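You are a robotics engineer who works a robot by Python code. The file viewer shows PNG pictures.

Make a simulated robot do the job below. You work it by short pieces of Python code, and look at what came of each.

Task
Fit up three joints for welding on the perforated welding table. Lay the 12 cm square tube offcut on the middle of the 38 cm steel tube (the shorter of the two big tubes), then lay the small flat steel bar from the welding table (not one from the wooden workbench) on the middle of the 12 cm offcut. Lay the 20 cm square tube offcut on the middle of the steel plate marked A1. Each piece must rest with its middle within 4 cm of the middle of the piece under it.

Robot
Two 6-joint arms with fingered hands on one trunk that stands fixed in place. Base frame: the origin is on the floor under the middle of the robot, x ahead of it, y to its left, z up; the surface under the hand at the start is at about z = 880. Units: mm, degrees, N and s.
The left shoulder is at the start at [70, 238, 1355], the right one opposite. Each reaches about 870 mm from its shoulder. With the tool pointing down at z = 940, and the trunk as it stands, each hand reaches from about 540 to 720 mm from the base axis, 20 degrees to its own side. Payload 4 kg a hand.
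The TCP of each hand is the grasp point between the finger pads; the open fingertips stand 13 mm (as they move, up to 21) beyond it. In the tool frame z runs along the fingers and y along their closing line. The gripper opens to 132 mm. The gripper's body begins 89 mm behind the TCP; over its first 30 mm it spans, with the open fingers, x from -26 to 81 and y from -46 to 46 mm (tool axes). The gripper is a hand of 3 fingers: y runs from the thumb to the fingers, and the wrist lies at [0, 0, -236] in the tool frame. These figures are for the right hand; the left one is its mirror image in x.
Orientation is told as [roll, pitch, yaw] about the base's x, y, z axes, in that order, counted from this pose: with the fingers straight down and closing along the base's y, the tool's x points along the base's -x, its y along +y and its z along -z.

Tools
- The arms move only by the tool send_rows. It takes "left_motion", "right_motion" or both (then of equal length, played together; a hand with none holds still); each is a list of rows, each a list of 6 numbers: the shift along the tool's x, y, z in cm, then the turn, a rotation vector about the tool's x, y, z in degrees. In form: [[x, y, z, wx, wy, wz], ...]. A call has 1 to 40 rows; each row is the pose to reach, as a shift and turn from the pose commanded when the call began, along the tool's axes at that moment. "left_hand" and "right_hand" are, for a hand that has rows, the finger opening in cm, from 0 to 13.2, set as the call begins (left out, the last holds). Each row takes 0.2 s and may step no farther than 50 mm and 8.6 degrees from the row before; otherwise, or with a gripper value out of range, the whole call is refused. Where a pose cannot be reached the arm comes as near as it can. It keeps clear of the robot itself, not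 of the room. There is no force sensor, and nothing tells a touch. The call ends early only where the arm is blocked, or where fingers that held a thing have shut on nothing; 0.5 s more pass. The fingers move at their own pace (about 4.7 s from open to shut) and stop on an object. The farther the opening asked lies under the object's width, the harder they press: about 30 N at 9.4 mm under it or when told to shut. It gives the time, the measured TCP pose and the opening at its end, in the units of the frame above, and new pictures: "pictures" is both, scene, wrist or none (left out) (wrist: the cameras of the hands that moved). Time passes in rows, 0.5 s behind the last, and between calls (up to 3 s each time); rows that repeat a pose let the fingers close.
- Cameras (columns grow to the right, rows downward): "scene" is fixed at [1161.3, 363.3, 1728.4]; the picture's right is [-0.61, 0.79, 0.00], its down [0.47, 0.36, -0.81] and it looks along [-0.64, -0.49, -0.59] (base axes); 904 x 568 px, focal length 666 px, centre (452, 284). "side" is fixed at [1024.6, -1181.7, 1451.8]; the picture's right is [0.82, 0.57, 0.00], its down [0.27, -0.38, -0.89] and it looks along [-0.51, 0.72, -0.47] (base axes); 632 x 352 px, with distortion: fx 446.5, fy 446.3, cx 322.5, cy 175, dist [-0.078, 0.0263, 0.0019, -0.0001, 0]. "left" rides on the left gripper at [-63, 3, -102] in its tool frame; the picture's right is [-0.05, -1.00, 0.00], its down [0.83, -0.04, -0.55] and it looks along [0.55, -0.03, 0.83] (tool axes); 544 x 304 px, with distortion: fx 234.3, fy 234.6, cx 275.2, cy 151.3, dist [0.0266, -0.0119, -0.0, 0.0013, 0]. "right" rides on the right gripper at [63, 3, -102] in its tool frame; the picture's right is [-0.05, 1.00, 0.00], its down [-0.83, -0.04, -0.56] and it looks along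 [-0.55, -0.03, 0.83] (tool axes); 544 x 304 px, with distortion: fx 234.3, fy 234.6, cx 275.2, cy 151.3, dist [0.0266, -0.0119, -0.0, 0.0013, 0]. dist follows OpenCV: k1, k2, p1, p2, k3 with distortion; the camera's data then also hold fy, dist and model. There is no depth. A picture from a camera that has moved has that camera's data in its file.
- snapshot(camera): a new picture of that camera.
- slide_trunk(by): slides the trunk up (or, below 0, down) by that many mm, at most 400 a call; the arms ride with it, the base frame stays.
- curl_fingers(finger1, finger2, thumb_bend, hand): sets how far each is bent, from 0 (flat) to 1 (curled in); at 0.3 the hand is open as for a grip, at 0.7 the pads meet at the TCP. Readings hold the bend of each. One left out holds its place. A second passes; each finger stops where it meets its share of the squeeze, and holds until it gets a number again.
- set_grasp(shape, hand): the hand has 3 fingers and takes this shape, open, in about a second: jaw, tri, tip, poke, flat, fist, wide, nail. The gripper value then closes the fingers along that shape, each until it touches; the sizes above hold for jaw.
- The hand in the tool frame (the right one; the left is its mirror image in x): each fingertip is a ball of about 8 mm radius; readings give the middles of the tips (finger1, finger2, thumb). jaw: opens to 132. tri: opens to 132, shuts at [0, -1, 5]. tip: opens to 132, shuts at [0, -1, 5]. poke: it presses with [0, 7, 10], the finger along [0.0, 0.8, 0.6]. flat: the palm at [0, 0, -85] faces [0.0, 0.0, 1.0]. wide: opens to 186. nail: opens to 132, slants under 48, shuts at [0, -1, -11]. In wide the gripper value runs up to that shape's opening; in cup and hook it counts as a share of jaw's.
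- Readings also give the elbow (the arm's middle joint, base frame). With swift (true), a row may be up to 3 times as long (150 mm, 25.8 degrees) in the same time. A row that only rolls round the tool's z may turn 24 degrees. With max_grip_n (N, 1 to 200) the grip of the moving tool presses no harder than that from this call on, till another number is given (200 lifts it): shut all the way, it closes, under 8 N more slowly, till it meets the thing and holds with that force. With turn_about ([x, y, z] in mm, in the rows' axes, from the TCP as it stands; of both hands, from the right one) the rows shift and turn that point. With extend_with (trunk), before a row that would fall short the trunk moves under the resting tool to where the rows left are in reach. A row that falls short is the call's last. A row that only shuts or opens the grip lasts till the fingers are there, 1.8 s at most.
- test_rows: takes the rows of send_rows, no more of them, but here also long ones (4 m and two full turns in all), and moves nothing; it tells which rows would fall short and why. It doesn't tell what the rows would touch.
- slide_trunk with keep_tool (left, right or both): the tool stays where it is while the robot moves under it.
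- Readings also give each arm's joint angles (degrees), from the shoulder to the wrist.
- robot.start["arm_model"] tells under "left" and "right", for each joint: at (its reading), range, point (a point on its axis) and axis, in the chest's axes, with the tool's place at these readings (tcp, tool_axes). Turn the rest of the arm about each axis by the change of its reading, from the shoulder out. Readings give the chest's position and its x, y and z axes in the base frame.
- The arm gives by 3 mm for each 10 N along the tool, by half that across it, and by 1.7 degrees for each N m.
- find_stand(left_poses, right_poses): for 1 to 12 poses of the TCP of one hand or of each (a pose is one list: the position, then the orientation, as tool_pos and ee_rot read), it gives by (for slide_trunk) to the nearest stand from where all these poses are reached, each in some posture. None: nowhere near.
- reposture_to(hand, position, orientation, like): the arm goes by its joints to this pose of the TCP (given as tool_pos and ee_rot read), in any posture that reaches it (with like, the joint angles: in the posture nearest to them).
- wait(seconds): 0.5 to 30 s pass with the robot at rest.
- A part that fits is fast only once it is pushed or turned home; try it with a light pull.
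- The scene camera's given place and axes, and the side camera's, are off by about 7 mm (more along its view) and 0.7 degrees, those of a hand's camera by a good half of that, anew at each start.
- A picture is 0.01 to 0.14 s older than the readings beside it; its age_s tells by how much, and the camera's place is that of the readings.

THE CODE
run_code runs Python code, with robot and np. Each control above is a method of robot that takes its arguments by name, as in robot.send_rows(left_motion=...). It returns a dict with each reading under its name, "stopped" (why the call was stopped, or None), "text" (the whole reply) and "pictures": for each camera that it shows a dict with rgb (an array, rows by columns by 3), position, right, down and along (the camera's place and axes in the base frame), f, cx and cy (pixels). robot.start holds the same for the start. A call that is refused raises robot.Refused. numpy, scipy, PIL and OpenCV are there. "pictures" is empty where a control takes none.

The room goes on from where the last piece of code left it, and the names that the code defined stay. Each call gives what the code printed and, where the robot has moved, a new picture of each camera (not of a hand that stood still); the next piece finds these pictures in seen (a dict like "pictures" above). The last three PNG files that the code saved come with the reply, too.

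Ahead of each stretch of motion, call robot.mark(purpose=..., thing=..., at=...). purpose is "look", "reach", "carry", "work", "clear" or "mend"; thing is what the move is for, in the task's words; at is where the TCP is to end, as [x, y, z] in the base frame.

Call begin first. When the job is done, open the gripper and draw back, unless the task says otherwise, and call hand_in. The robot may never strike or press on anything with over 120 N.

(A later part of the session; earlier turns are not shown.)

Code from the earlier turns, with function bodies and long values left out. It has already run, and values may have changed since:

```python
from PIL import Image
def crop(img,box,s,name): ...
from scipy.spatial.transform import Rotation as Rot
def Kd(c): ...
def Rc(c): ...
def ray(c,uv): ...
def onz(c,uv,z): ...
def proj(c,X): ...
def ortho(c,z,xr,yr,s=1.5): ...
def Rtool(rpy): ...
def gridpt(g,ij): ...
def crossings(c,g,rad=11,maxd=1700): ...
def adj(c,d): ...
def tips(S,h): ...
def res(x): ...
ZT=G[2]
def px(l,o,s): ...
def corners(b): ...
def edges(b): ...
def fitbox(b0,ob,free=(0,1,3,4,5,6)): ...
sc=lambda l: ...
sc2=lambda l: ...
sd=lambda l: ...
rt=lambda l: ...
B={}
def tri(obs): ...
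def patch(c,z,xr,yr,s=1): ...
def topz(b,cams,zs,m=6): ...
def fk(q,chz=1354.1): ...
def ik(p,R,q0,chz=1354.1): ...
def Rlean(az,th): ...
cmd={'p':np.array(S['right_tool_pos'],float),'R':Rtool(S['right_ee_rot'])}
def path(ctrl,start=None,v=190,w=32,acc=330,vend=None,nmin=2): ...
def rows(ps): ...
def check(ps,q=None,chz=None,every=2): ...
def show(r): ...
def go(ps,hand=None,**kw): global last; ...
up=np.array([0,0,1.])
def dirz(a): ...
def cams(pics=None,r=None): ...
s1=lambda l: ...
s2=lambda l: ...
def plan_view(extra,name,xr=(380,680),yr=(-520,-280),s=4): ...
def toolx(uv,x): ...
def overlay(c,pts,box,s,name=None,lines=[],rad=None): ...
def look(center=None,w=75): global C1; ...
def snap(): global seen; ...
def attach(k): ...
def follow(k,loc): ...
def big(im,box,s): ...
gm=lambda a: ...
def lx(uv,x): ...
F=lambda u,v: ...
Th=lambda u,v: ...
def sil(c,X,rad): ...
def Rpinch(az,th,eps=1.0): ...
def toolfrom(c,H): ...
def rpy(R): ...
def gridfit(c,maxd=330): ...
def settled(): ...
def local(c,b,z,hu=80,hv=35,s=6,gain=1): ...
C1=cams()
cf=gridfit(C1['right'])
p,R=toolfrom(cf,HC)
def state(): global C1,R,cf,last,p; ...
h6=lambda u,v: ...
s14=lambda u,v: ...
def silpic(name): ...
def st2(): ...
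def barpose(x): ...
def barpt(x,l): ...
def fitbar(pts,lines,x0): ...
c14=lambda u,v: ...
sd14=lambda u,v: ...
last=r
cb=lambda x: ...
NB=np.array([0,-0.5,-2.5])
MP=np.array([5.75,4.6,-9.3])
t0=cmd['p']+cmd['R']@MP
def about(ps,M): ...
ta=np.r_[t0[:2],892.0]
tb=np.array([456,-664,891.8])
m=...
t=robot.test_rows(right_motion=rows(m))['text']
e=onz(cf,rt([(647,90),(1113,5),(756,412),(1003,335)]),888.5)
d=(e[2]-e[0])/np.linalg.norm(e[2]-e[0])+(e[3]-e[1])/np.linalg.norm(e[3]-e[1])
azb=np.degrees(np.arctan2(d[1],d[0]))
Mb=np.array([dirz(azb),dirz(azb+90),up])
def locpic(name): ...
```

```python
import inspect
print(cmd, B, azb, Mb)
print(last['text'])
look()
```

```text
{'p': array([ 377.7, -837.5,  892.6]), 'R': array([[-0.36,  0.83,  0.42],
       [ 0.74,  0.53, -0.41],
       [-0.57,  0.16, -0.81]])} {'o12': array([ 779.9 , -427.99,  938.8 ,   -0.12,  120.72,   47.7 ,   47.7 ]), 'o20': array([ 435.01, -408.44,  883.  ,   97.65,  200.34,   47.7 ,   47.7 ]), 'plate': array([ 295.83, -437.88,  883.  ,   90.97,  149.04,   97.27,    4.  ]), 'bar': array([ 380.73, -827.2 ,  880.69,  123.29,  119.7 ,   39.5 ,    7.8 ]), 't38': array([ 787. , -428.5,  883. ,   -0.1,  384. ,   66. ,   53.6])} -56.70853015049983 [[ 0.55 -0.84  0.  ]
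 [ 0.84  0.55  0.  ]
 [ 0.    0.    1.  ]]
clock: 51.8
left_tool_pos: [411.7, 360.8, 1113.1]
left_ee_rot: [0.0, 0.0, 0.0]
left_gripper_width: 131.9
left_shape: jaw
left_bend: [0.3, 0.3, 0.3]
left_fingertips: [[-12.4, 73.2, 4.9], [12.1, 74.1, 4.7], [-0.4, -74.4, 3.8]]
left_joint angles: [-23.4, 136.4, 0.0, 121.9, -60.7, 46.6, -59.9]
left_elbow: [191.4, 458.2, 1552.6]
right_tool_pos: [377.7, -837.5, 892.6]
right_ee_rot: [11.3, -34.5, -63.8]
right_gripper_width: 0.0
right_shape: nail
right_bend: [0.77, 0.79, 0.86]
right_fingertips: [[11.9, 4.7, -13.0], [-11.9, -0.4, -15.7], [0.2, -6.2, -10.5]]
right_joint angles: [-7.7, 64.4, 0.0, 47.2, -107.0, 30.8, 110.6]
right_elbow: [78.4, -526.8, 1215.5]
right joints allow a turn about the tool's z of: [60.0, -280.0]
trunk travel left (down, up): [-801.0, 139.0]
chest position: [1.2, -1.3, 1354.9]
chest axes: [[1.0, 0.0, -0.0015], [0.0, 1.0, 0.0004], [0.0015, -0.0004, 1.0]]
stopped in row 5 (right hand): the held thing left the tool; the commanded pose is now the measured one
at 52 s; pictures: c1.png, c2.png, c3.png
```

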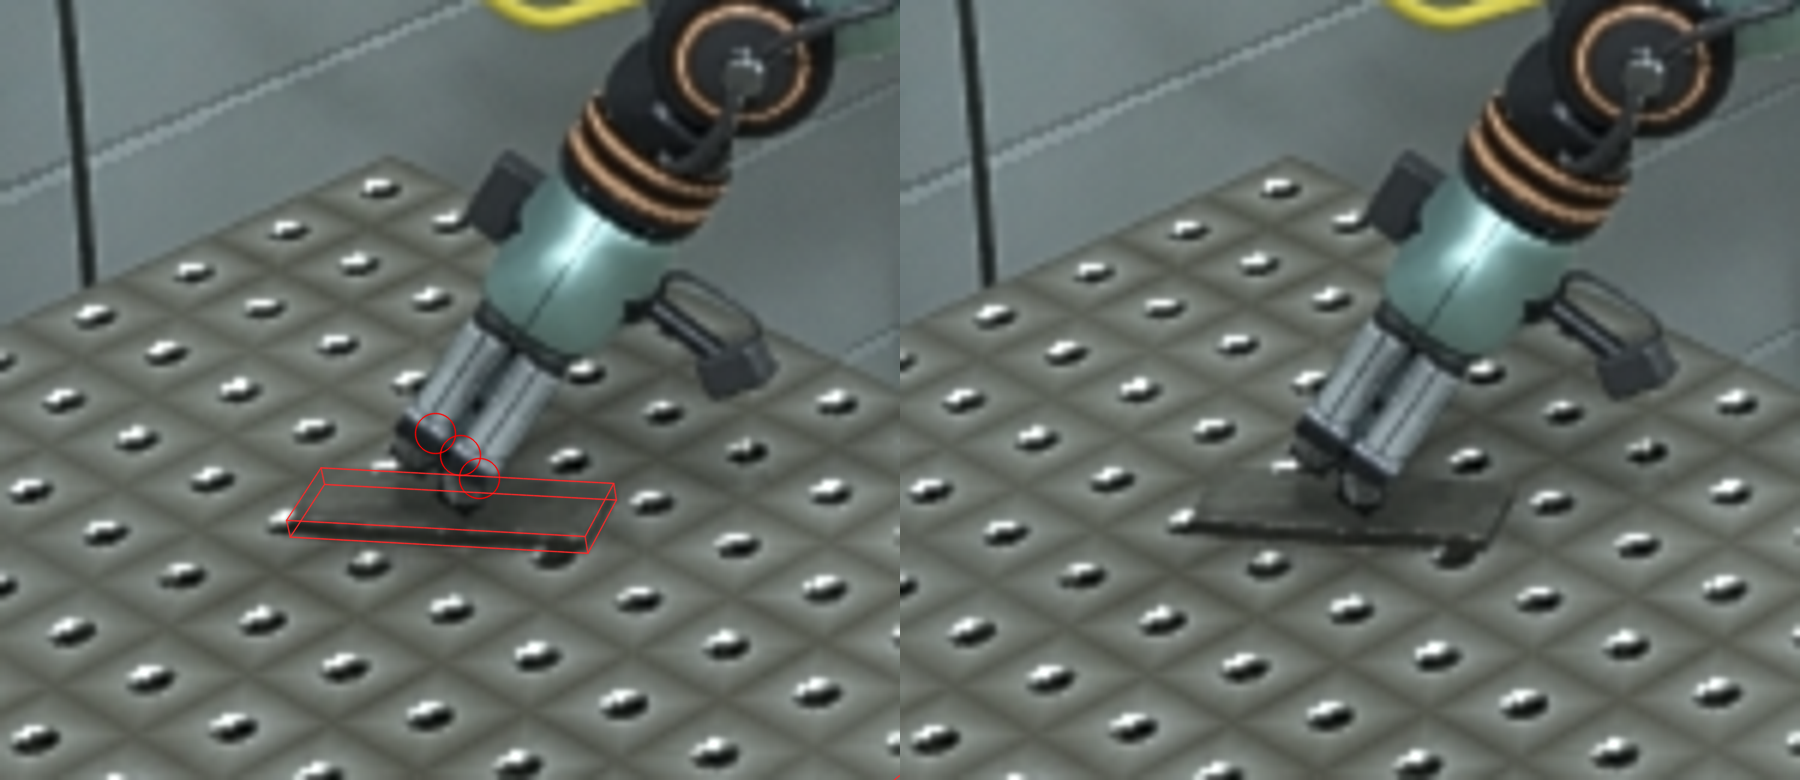

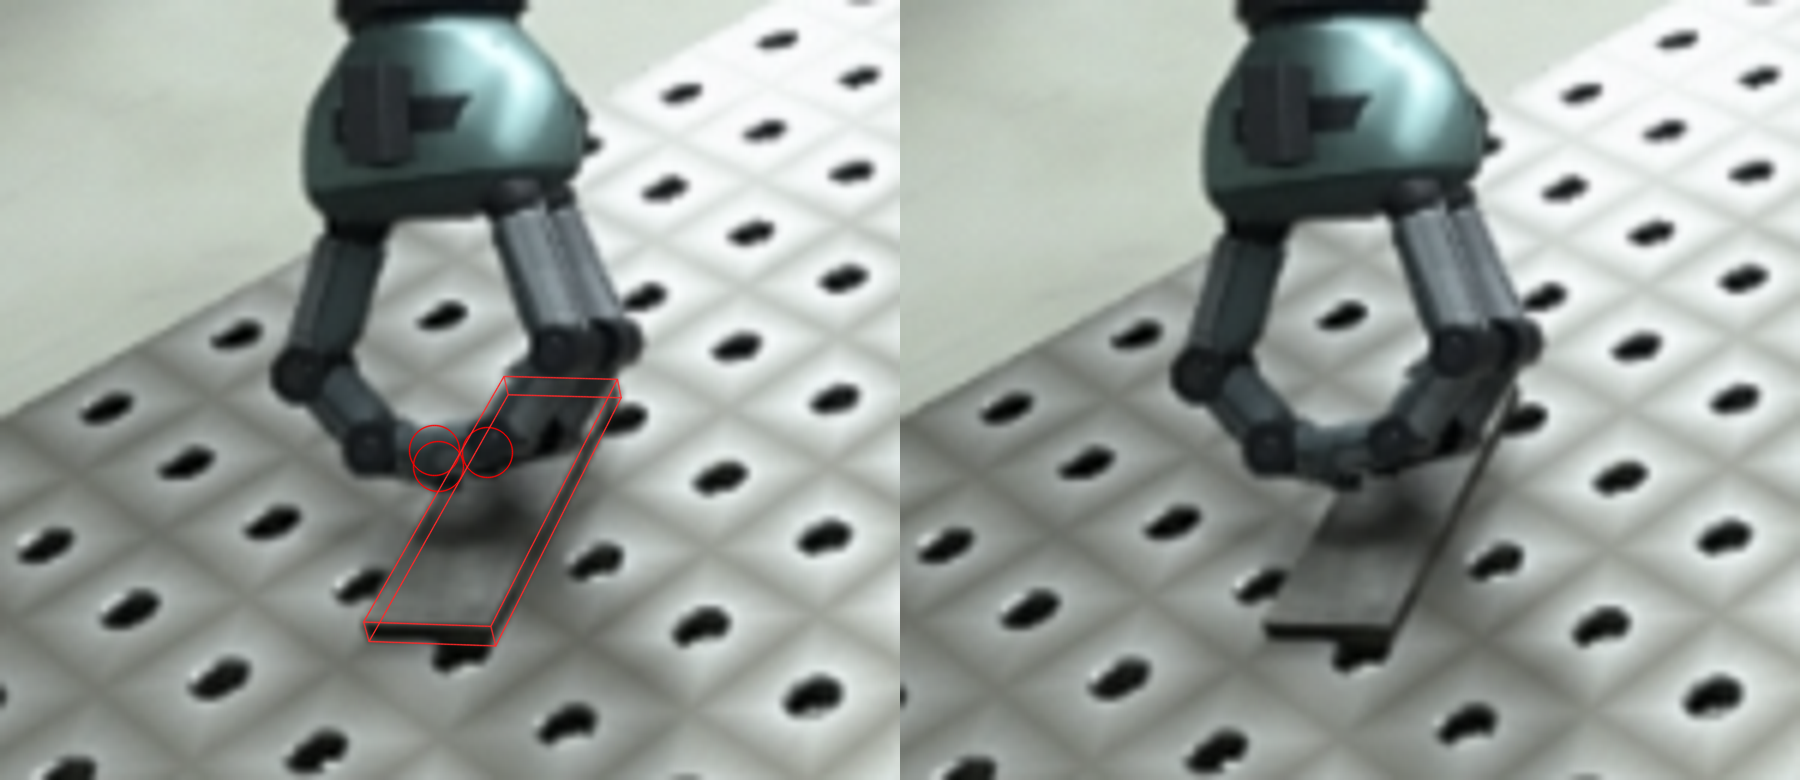

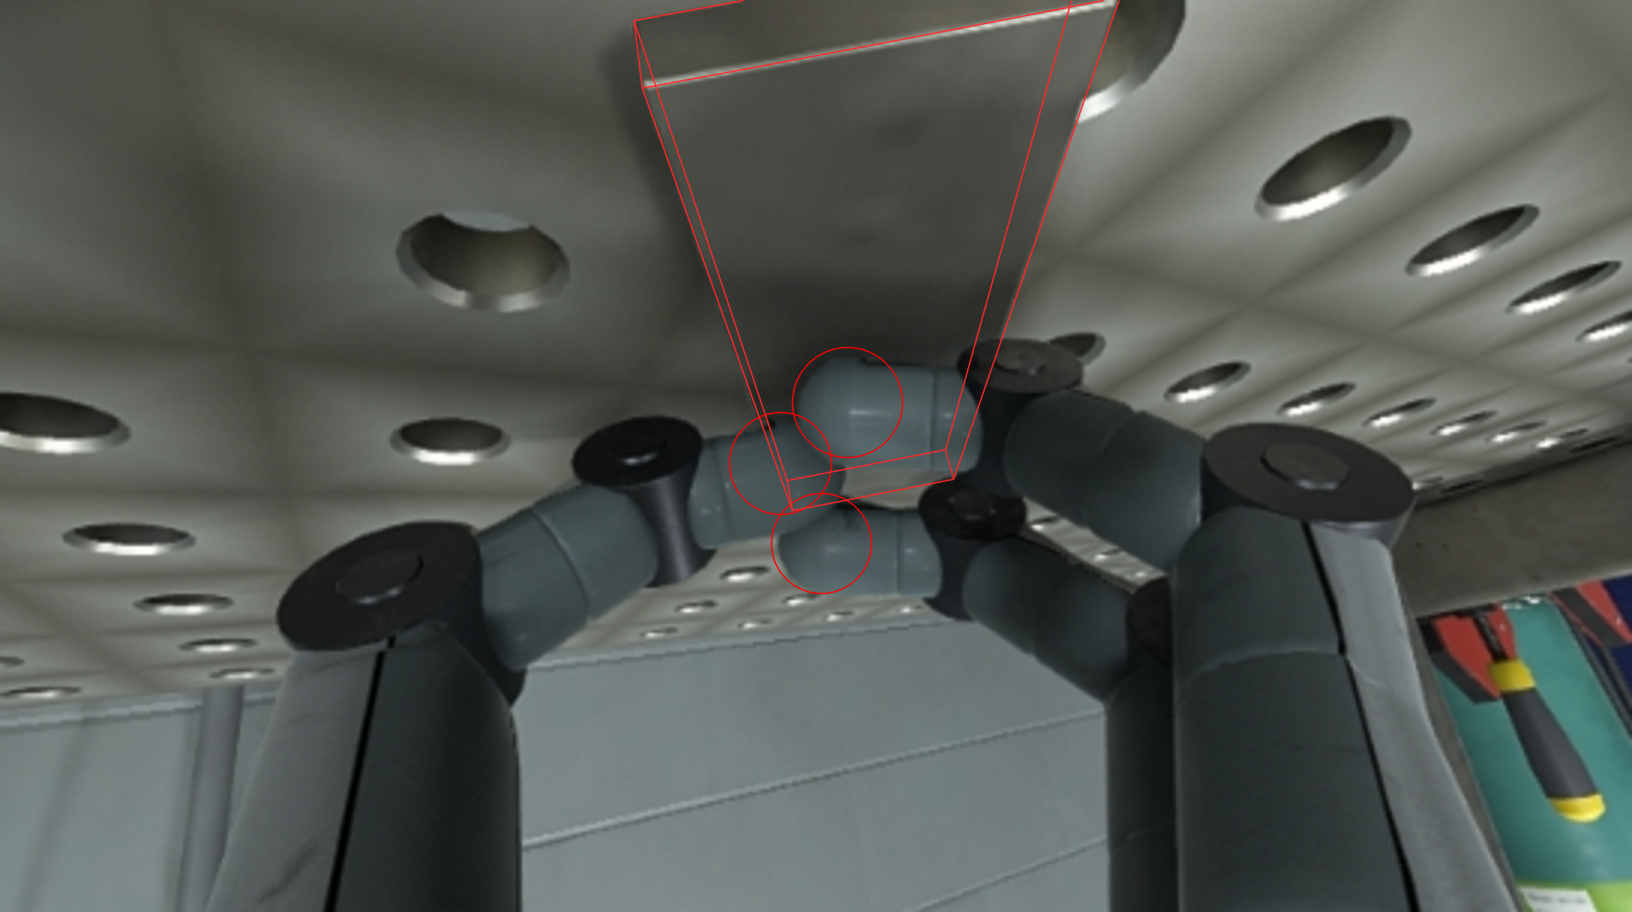

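```python
Image.fromarray(C1['scene']['rgb']).resize((1808,1136),Image.BICUBIC).save('c1.png')
Image.fromarray(C1['side']['rgb']).resize((1896,1056),Image.BICUBIC).save('c2.png')
bp=np.r_[B['bar'][:2],878.]
for th in (0,5,10,15,20):
    R_=Rlean(azb,th)
    r=robot.find_stand(right_poses=[np.r_[bp,rpy(R_)].tolist()])
    print(th,r['text'])
print(robot.start['arm_model']['right'])
```

```text
0 by: None
5 by: None
10 by: None
15 by: -200.0
20 by: -100.0
{'at': [7.99, 91.42, 0.0, 130.85, -83.72, 95.09, 131.04], 'range': [[-66.0, 170.0], [-23.0, 147.0], [0.0, 0.0], [2.0, 144.0], [-164.0, 164.0], [-115.0, 115.0], [-172.0, 172.0]], 'point': [[67.5, -167.5, 0.6], [67.5, -237.3, 0.6], [67.2, -333.5, 3.0], [96.0, -557.8, 12.8], [191.1, -514.4, 25.2], [352.3, -374.1, 44.6], [352.4, -374.1, -10.4]], 'axis': [[0.0, -1.0, 0.0002], [-0.99, 0.0, -0.1407], [0.0, 0.0, 0.0], [-0.1407, 0.0251, 0.9897], [0.7512, 0.6539, 0.0902], [-0.6565, 0.7544, -0.0019], [0.0024, -0.0004, -1.0]], 'slides': [False, False, False, False, False, False, False], 'tcp': [352.8, -374.2, -191.8], 'tool_axes': [[-1.0, 0.0002, -0.0024], [0.0002, 1.0, -0.0004], [0.0024, -0.0004, -1.0]]}
at 52 s; pictures: scene, side, c1.png, c2.png
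```

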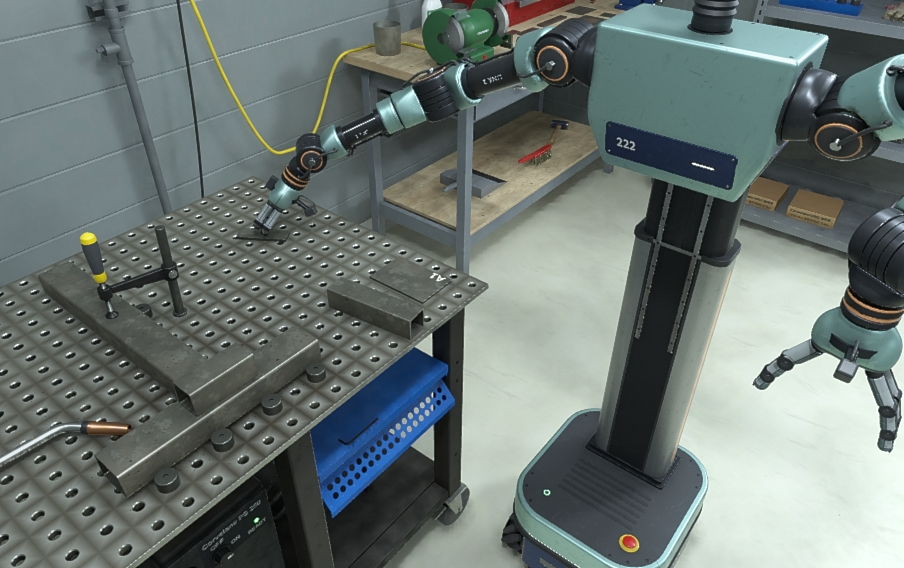

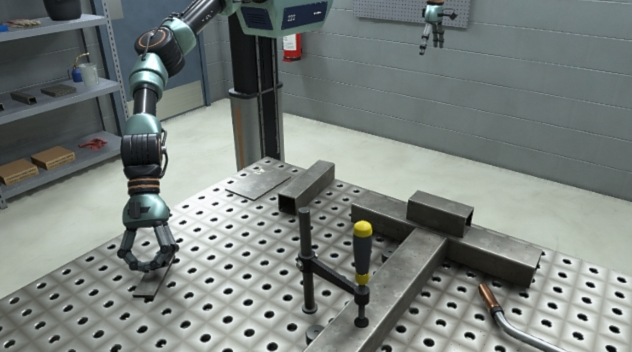

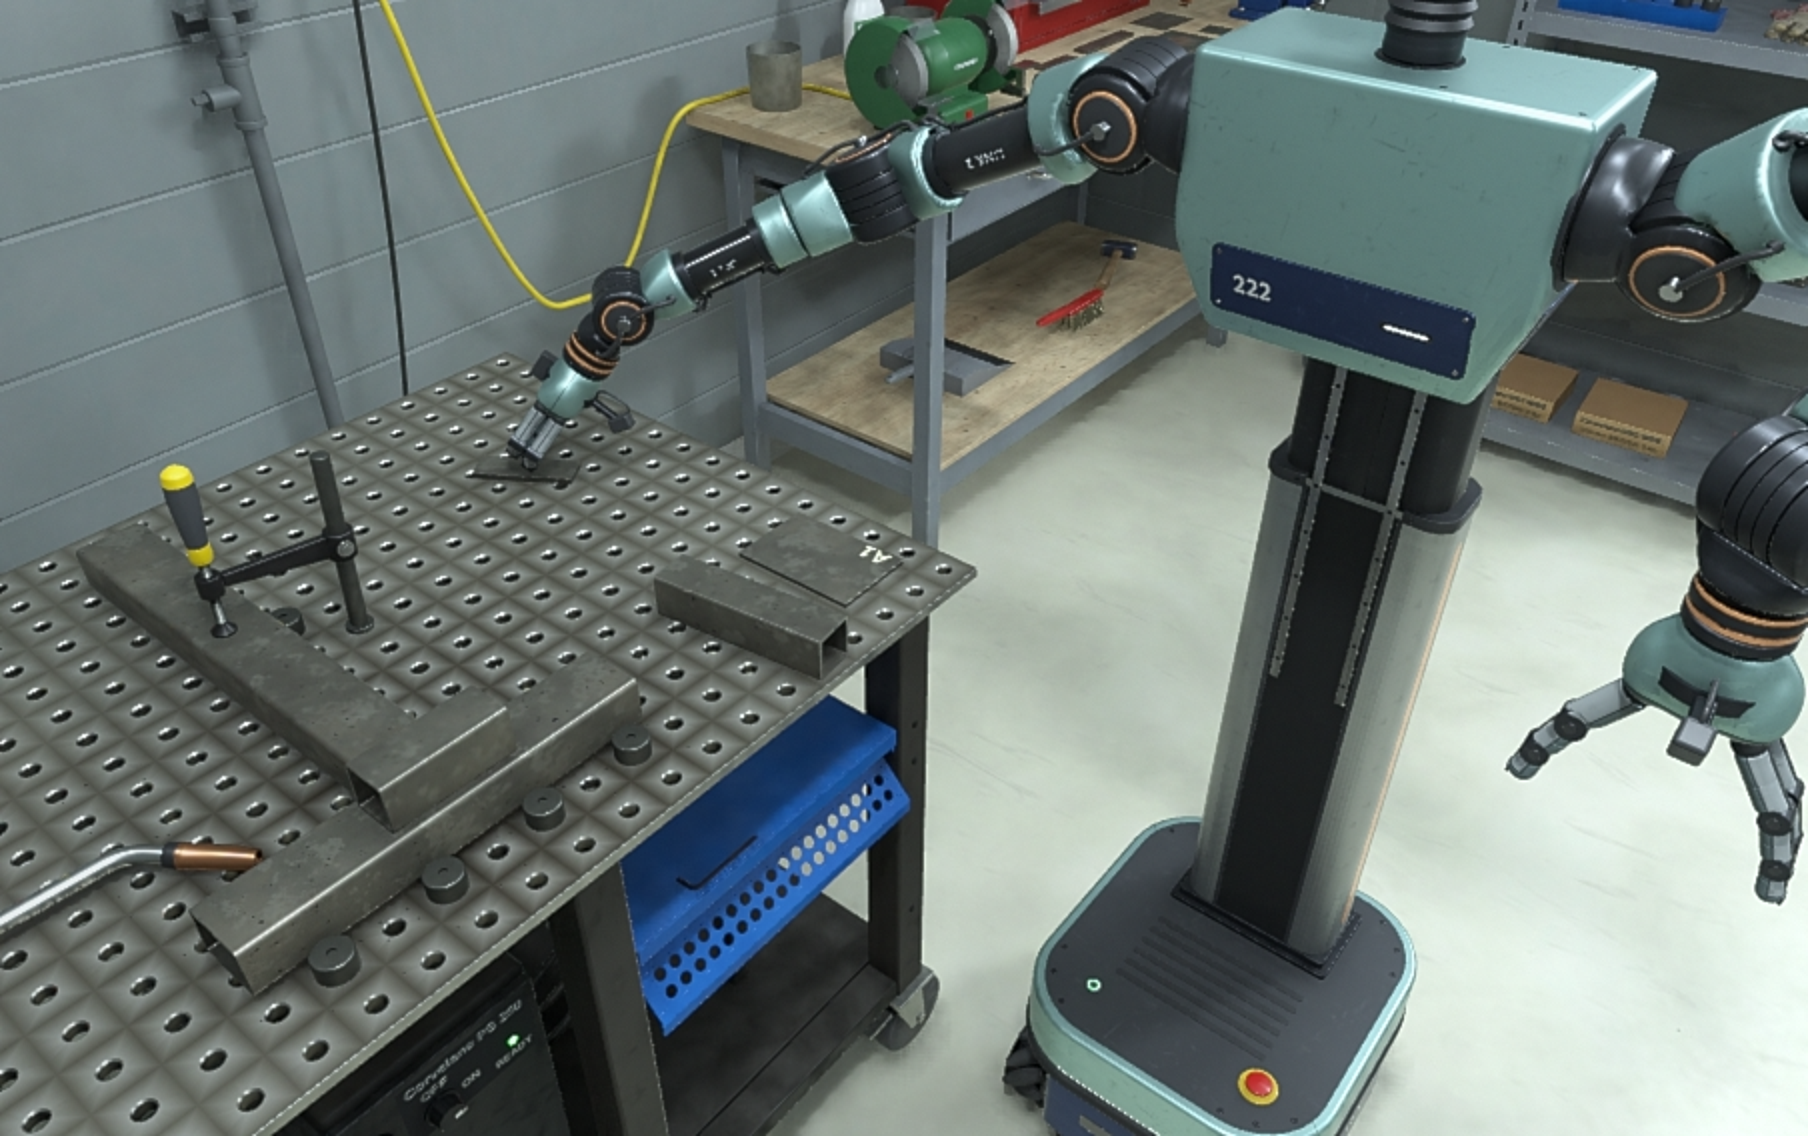

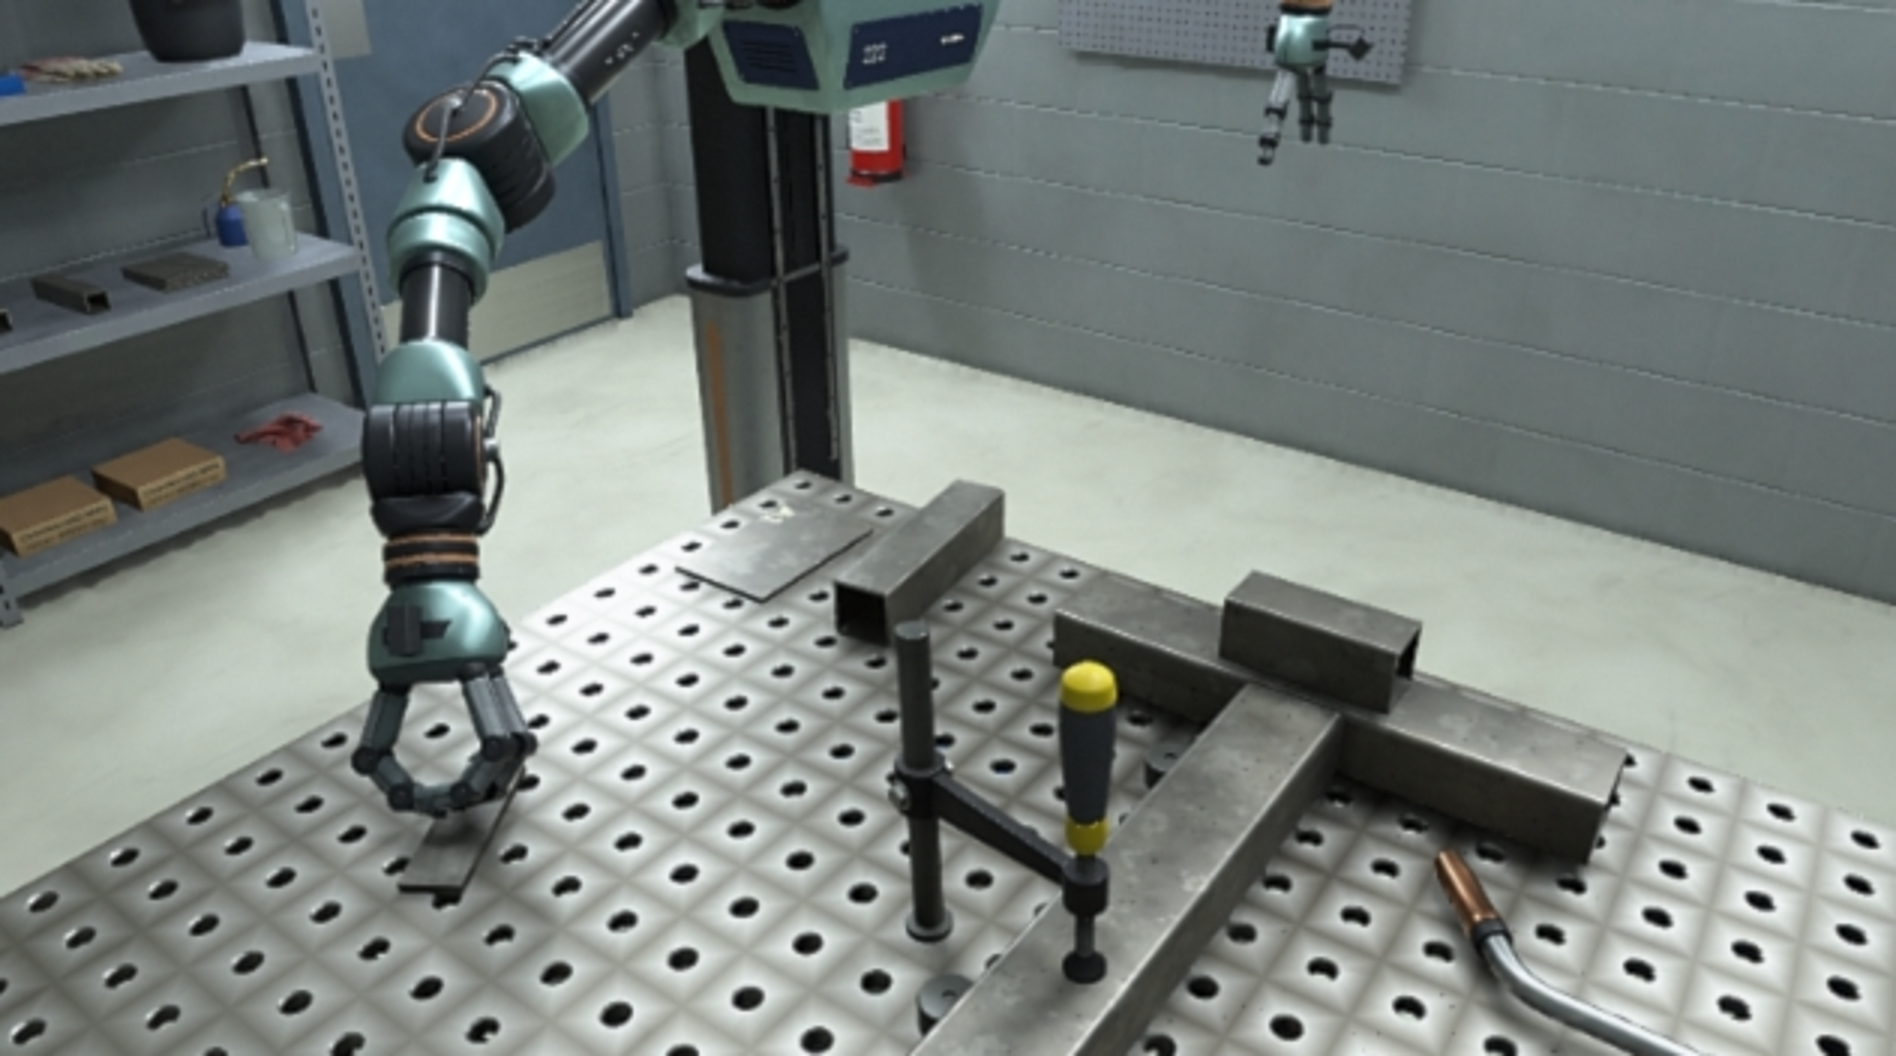

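```python
state()
MIDN=np.array([6.2,-0.5,-10.6])
bc=np.r_[B['bar'][:2],0]; ub=dirz(azb)
Rs=Rpinch(azb,26,-0.5); ms=bc-10*ub+[0,0,886.7]
m0=(cmd['p']+cmd['R']@MIDN,cmd['R']); print(m0[0],(m0[0]-bc)@Mb.T)
m=about(path([(m0[0]+[0,0,7],cmd['R']),(ms+[0,0,19],Rs),(ms+[0,0,14],Rs),(ms,Rs)],start=m0,v=24,w=9,acc=120),MIDN)
print(len(m)); check(m)
for p_,R_ in m: print(((p_+R_@MIDN-bc)@Mb.T).round(1))
print(robot.test_rows(right_motion=rows(m))['text'])
# options for the placing
for yaw in (0,-90,-75,75,90):
  for th in (26,28,30):
    R_=Rot.from_rotvec(-np.radians(th)*dirz(90)).as_matrix()@Rtool([0,0,yaw]); p_=np.array([765,-428,1000.])
    q,e=ik(p_,R_,[60,70,0,30,-150,50,np.clip(80-yaw,-170,170)]); print(yaw,th,R_[:,2].round(2),q.round(0),round(e,1))
```

```text
settled [ 377.98 -836.75  892.19] [ 11.32 -34.64 -63.82] err [ 0.28  0.75 -0.41]
8 crossings; corr [-1.9  -1.28 -0.43 -0.14  0.02  0.04] res 0.0899648106153244
by grid [ 376.12 -838.1   891.95] [ 11.23 -34.76 -63.73]
[[-10.6   -5.63 896.4 ]
 [  7.19 -13.39 911.32]
 [  0.28 -17.25 899.31]]
[ 370.57 -828.82  897.57] [ -4.23  -9.38 897.57]
12
0 [ 378. -837.  896.] [  -7.   65.    0.   47. -108.   32.  112.] 0.0 elbow [  83. -527. 1215.] R 607.0
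2 [ 379. -834.  899.] [  -5.   65.    0.   47. -111.   37.  115.] 0.0 elbow [  89. -527. 1216.] R 607.0
4 [ 379. -832.  899.] [  -1.   64.    0.   46. -115.   42.  118.] 0.0 elbow [  98. -525. 1213.] R 609.0
6 [ 380. -829.  898.] [   4.   63.    0.   44. -118.   46.  119.] 0.0 elbow [ 110. -522. 1210.] R 613.0
8 [ 380. -828.  892.] [   8.   61.    0.   41. -121.   48.  118.] 0.0 elbow [ 121. -518. 1205.] R 617.0
10 [ 380. -828.  883.] [  10.   59.    0.   38. -122.   47.  116.] 0.0 elbow [ 128. -513. 1200.] R 621.0
11 [ 380. -828.  880.] [  11.   59.    0.   37. -123.   47.  115.] 0.0 elbow [ 130. -512. 1199.] R 623.0
[ -4.5  -8.9 901.4]
[ -5.3  -7.7 903.7]
[ -6.1  -6.4 904.6]
[ -6.8  -5.1 905.1]
[ -7.6  -3.9 905.2]
[ -8.4  -2.6 905.2]
[ -9.2  -1.4 905. ]
[ -9.9  -0.1 903.9]
[-10.    0.  899.3]
[-10.    0.  894.6]
[-10.    0.  889.9]
[-10.    0.  886.7]
every row is in reach
right fingertips at the last pose, as now bent (base frame): [[378.0, -812.0, 885.0], [380.0, -833.0, 897.0], [372.0, -827.0, 888.0]]
0 26 [ 0.44 -0.   -0.9 ] [  65.   18.    0.   22. -164.   63.   71.] 2.4
0 28 [ 0.47 -0.   -0.88] [  61.   18.    0.   29. -163.   64.   72.] 0.0
0 30 [ 0.5  -0.   -0.87] [  58.   19.    0.   34. -162.   64.   73.] 0.0
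-90 26 [ 0.44 -0.   -0.9 ] [  65.   18.    0.   22. -164.   63.  161.] 2.4
-90 28 [ 0.47 -0.   -0.88] [  61.   18.    0.   29. -163.   64.  162.] 0.0
-90 30 [ 0.5  -0.   -0.87] [  58.   19.    0.   34. -162.   64.  163.] 0.0
-75 26 [ 0.44 -0.   -0.9 ] [  65.   18.    0.   22. -164.   63.  146.] 2.4
-75 28 [ 0.47 -0.   -0.88] [  61.   18.    0.   29. -163.   64.  147.] 0.0
-75 30 [ 0.5  -0.   -0.87] [  58.   19.    0.   34. -162.   64.  148.] 0.0
75 26 [ 0.44 -0.   -0.9 ] [  65.   18.    0.   22. -164.   63.   -4.] 2.4
75 28 [ 0.47 -0.   -0.88] [  61.   18.    0.   29. -163.   64.   -3.] 0.0
75 30 [ 0.5  -0.   -0.87] [  57.   19.    0.   34. -162.   64.   -2.] 0.0
90 26 [ 0.44 -0.   -0.9 ] [  65.   18.    0.   22. -164.   63.  -19.] 2.4
90 28 [ 0.47 -0.   -0.88] [  61.   18.    0.   29. -163.   64.  -18.] 0.0
90 30 [ 0.5  -0.   -0.87] [  57.   19.    0.   34. -162.   64.  -17.] 0.0
at 52 s; pictures: scene, side
```

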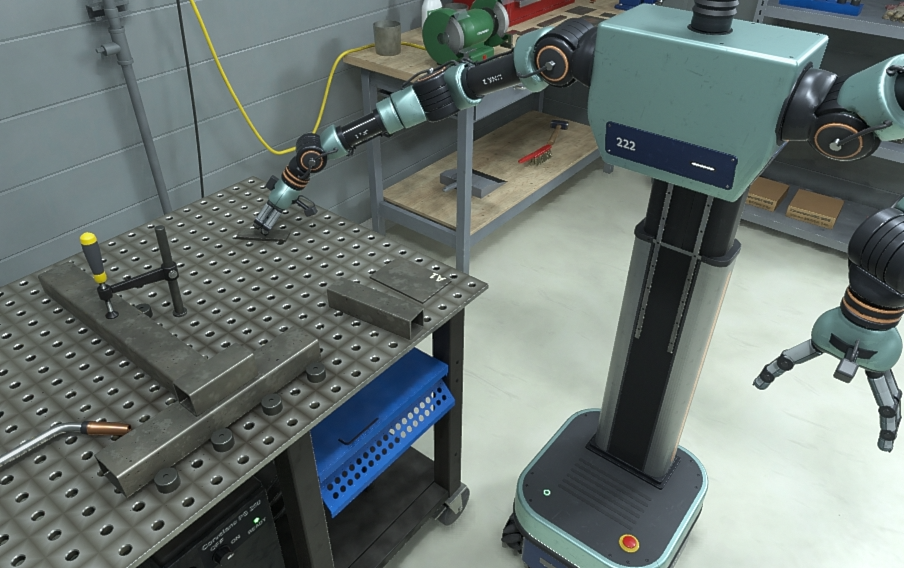

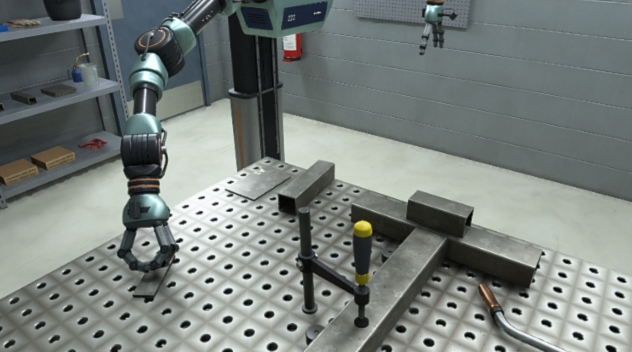

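```python
ms=bc-10*ub+1.0*dirz(azb+90)+[0,0,886.9]
m=about(path([(m0[0]+[0,0,7],cmd['R']),(ms+[0,0,19],Rs),(ms+[0,0,14],Rs),(ms,Rs)],start=m0,v=24,w=7,acc=120),MIDN)
print(len(m))
robot.mark(purpose='mend',thing='small flat steel bar',at=m[-1][0].round(1).tolist())
r=go(m,hand=4.5); state(); look()
```

```text
14
stopped None clock 55.0 chest z 1354.0
tool_pos [380.7, -828.7, 881.6]
ee_rot [7.2, -25.7, -70.5]
gripper_width 43.7
bend [0.6, 0.6, 0.42]
fingertips [[12.0, 29.5, -10.9], [-11.7, 30.1, -10.9], [-0.5, -31.0, -11.7]]
joint angles [8.9, 59.6, 0.0, 38.7, -122.6, 46.7, 117.0]
elbow [126.7, -513.6, 1200.0]
err [-0.5  -1.56  1.52] [-0.61  0.03 -0.09]
settled [ 381.9  -825.78  882.53] [  7.26 -25.74 -70.48] err [0.7  1.36 2.45]
14 crossings; corr [-2.7  -1.85 -0.45  0.01  0.01 -0.04] res 0.0734207680163621
by grid [ 379.12 -827.65  882.05] [  7.26 -25.72 -70.52]
[[-10.48  29.58 889.94]
 [ 10.36  25.06 900.3 ]
 [-11.01 -32.2  889.2 ]]
at 55 s; pictures: scene, right, side, c1.png, c2.png, c3.png
```

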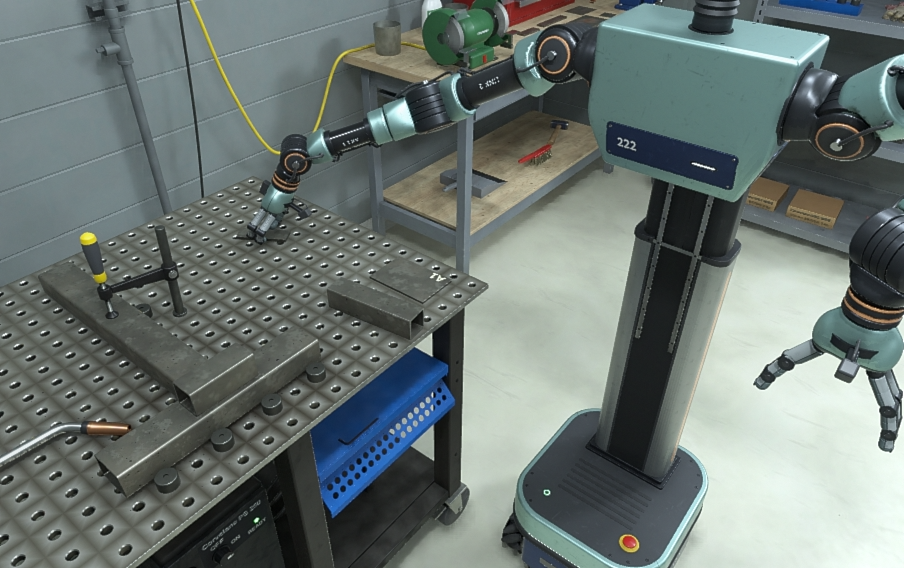

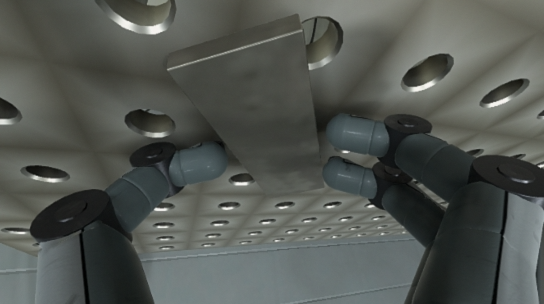

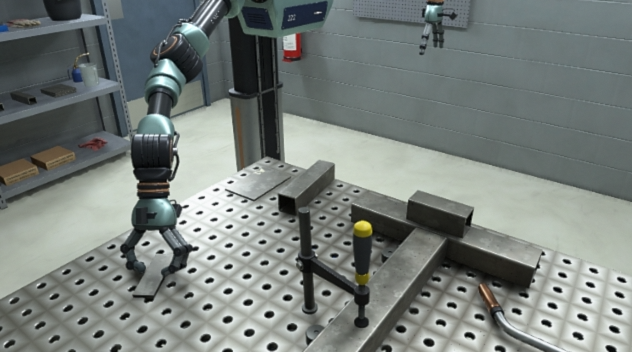

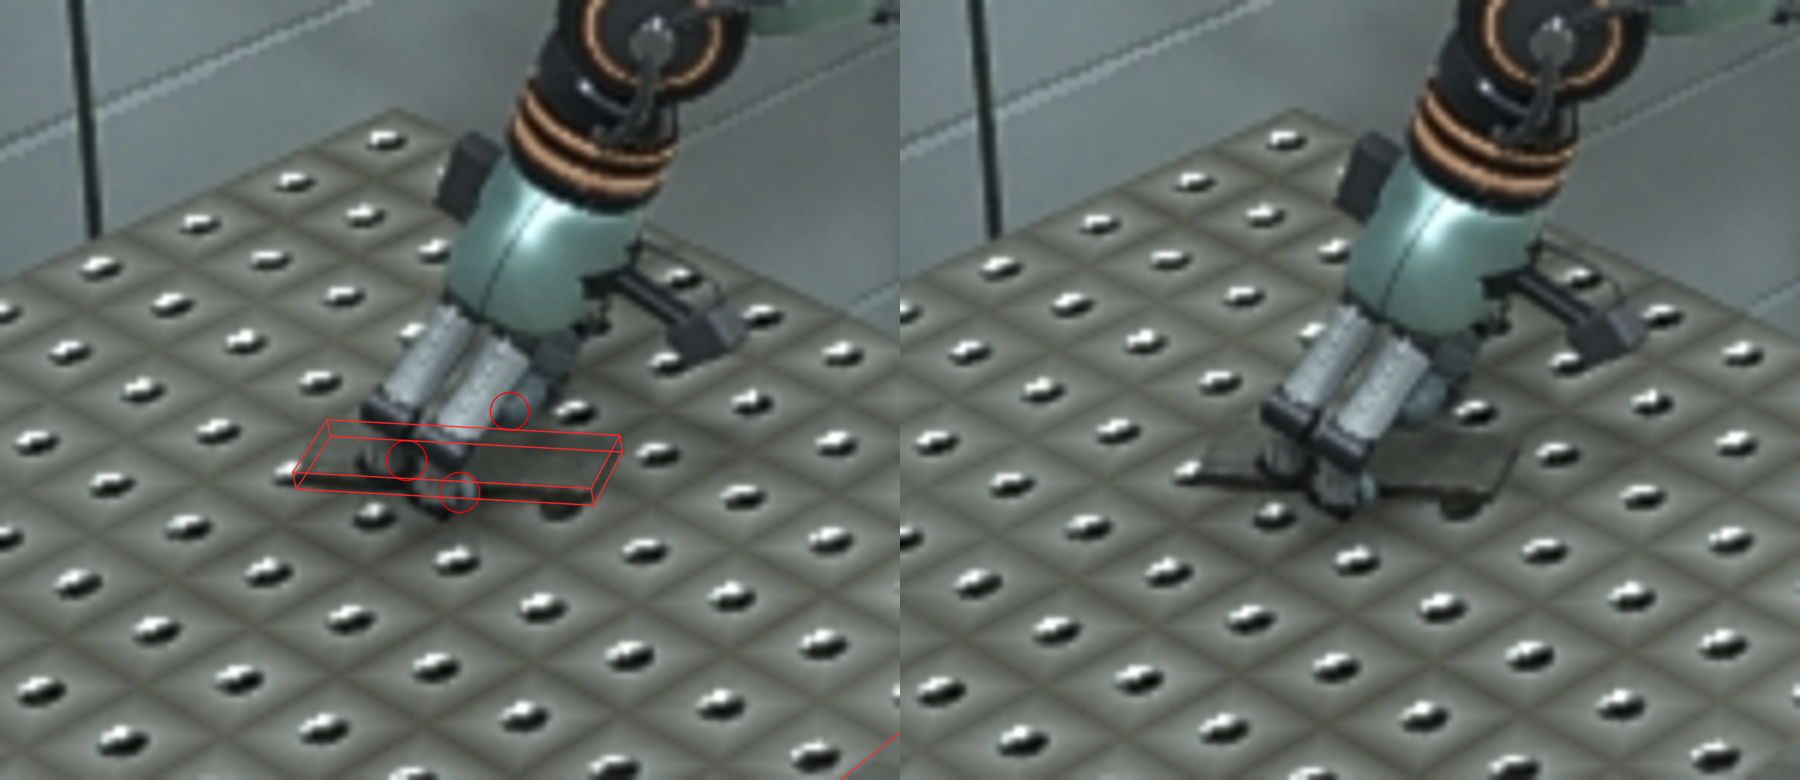

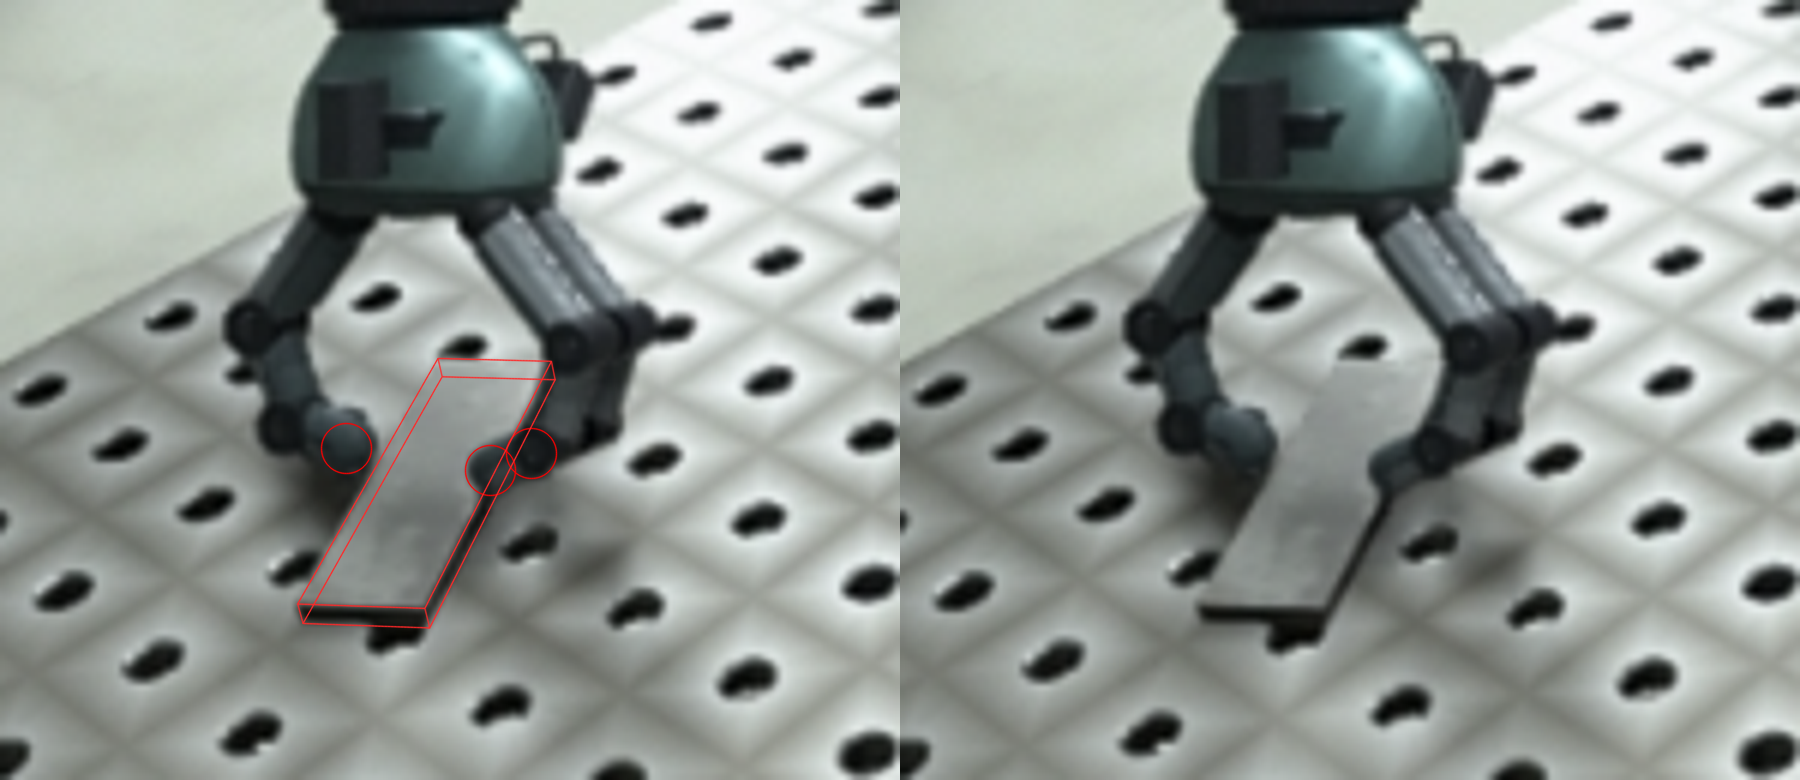

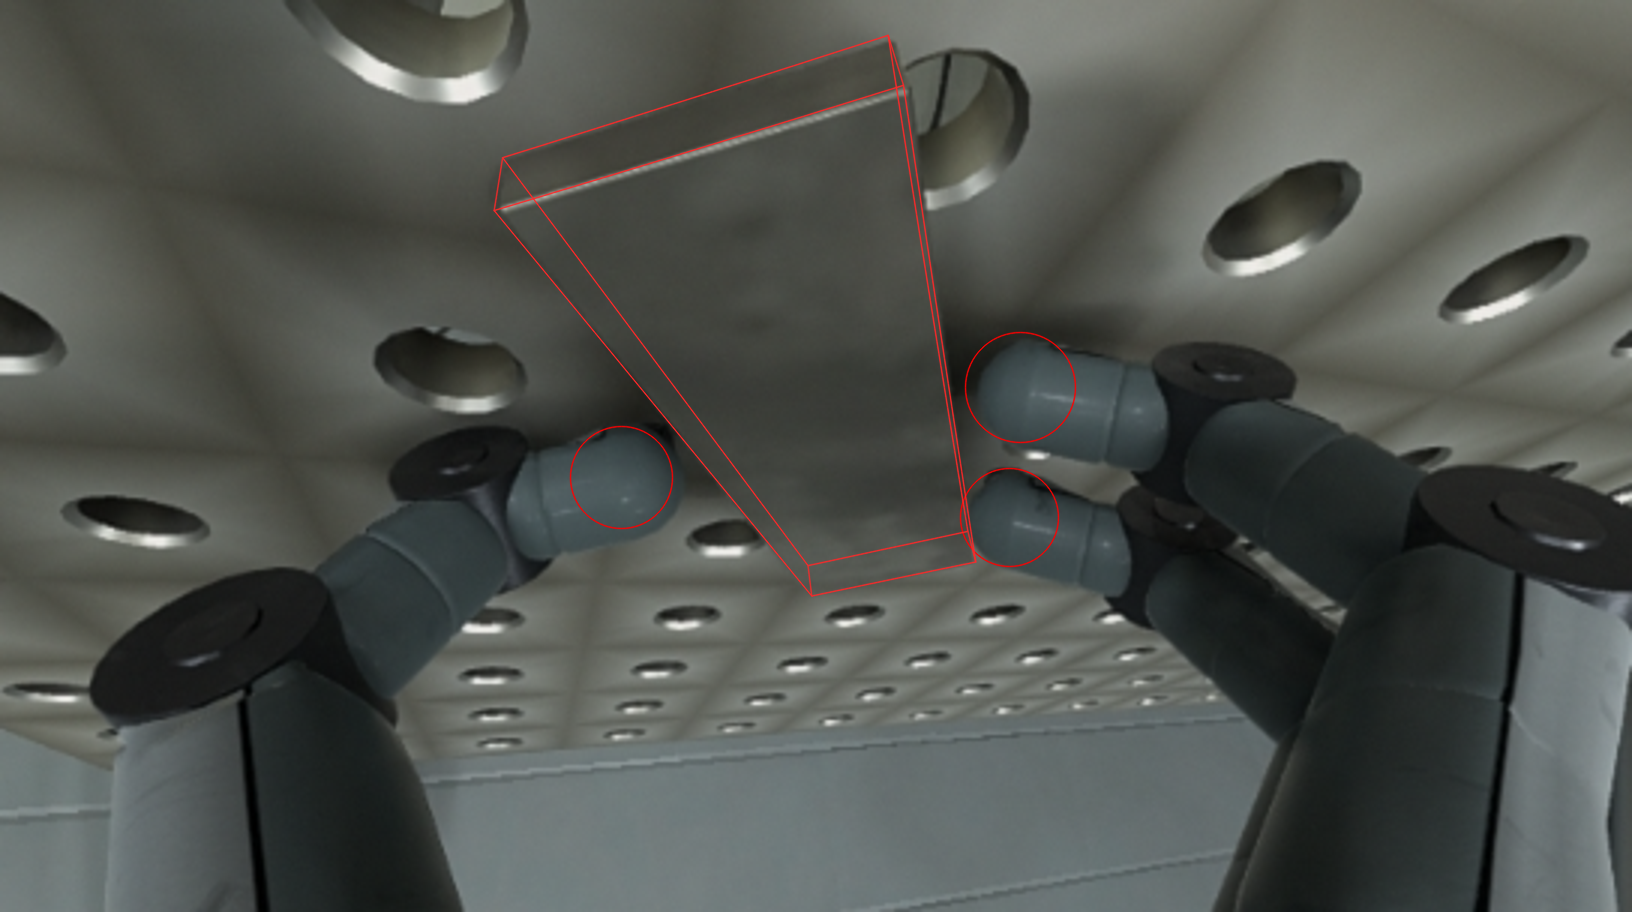

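```python
robot.mark(purpose='reach',thing='small flat steel bar',at=cmd['p'].round(1).tolist())
r=go([(cmd['p'],cmd['R'])],hand=0); state()
Image.fromarray(gm(big(seen['right']['rgb'],(140,0,400,220),6))).save('c1.png')
# the draw
m0=(cmd['p']+cmd['R']@MIDN,cmd['R']); me=m0[0]-100*ub+[0,0,3.2]; Re=Rpinch(azb,22,-0.5)
m=about(path([(m0[0]-2*ub+[0,0,3.2],cmd['R']),(m0[0]-20*ub+[0,0,3.2],cmd['R']),(me,Re)],start=m0,v=70,w=15,acc=110),MIDN)
print(len(m)); q=check(m); print(robot.test_rows(right_motion=rows(m))['text'])
check([(np.r_[(me+10*ub)[:2],876],Rlean(azb,0))],q)
```

```text
stopped None clock 57.5 chest z 1354.6
tool_pos [379.5, -828.3, 881.8]
ee_rot [7.5, -25.5, -70.6]
gripper_width 17.0
bend [0.62, 0.83, 0.5]
fingertips [[11.8, 28.4, -11.0], [-11.6, -6.5, -18.7], [0.3, -21.5, -11.7]]
joint angles [8.9, 59.6, 0.0, 38.5, -122.1, 46.6, 116.7]
elbow [123.6, -513.7, 1200.4]
err [-1.7  -1.16  1.72] [-0.33 -0.15 -0.06]
settled [ 379.21 -826.21  881.72] [  7.46 -25.54 -70.56] err [-1.99  0.93  1.64]
11 crossings; corr [-0.86 -2.13 -0.63 -0.13 -0.07  0.01] res 0.065609218357127
by grid [ 378.44 -828.48  881.34] [  7.48 -25.68 -70.57]
[[-10.26  27.39 889.39]
 [  0.38 -11.91 902.31]
 [ -9.63 -23.82 889.14]]
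10
0 [ 379. -824.  882.] [   8.   60.    0.   40. -122.   47.  118.] 0.0 elbow [ 122. -515. 1200.] R 618.0
2 [ 368. -807.  883.] [  -4.   64.    0.   51. -118.   46.  127.] 0.0 elbow [  90. -525. 1211.] R 601.0
4 [ 353. -784.  883.] [ -17.   69.    0.   61. -113.   43.  137.] 0.0 elbow [  65. -537. 1237.] R 579.0
6 [ 338. -761.  883.] [ -31.   76.    0.   69. -108.   37.  146.] 0.0 elbow [  57. -549. 1275.] R 559.0
8 [ 328. -746.  883.] [ -48.   88.    0.   74. -100.   26.  156.] 0.0 elbow [  80. -558. 1324.] R 545.0
9 [ 326. -743.  883.] [-51.  90.   0.  74. -98.  24. 157.] 1.3 elbow [  89. -558. 1332.] R 543.0
every row is in reach
right fingertips at the last pose, as now bent (base frame): [[346.0, -719.0, 890.0], [320.0, -751.0, 902.0], [303.0, -749.0, 889.0]]
0 [ 327. -743.  876.] [   9.   61.    0.   41. -117.   75.  104.] 0.0 elbow [ 125. -518. 1206.] R 617.0
at 57 s; pictures: scene, right, side, c1.png
```

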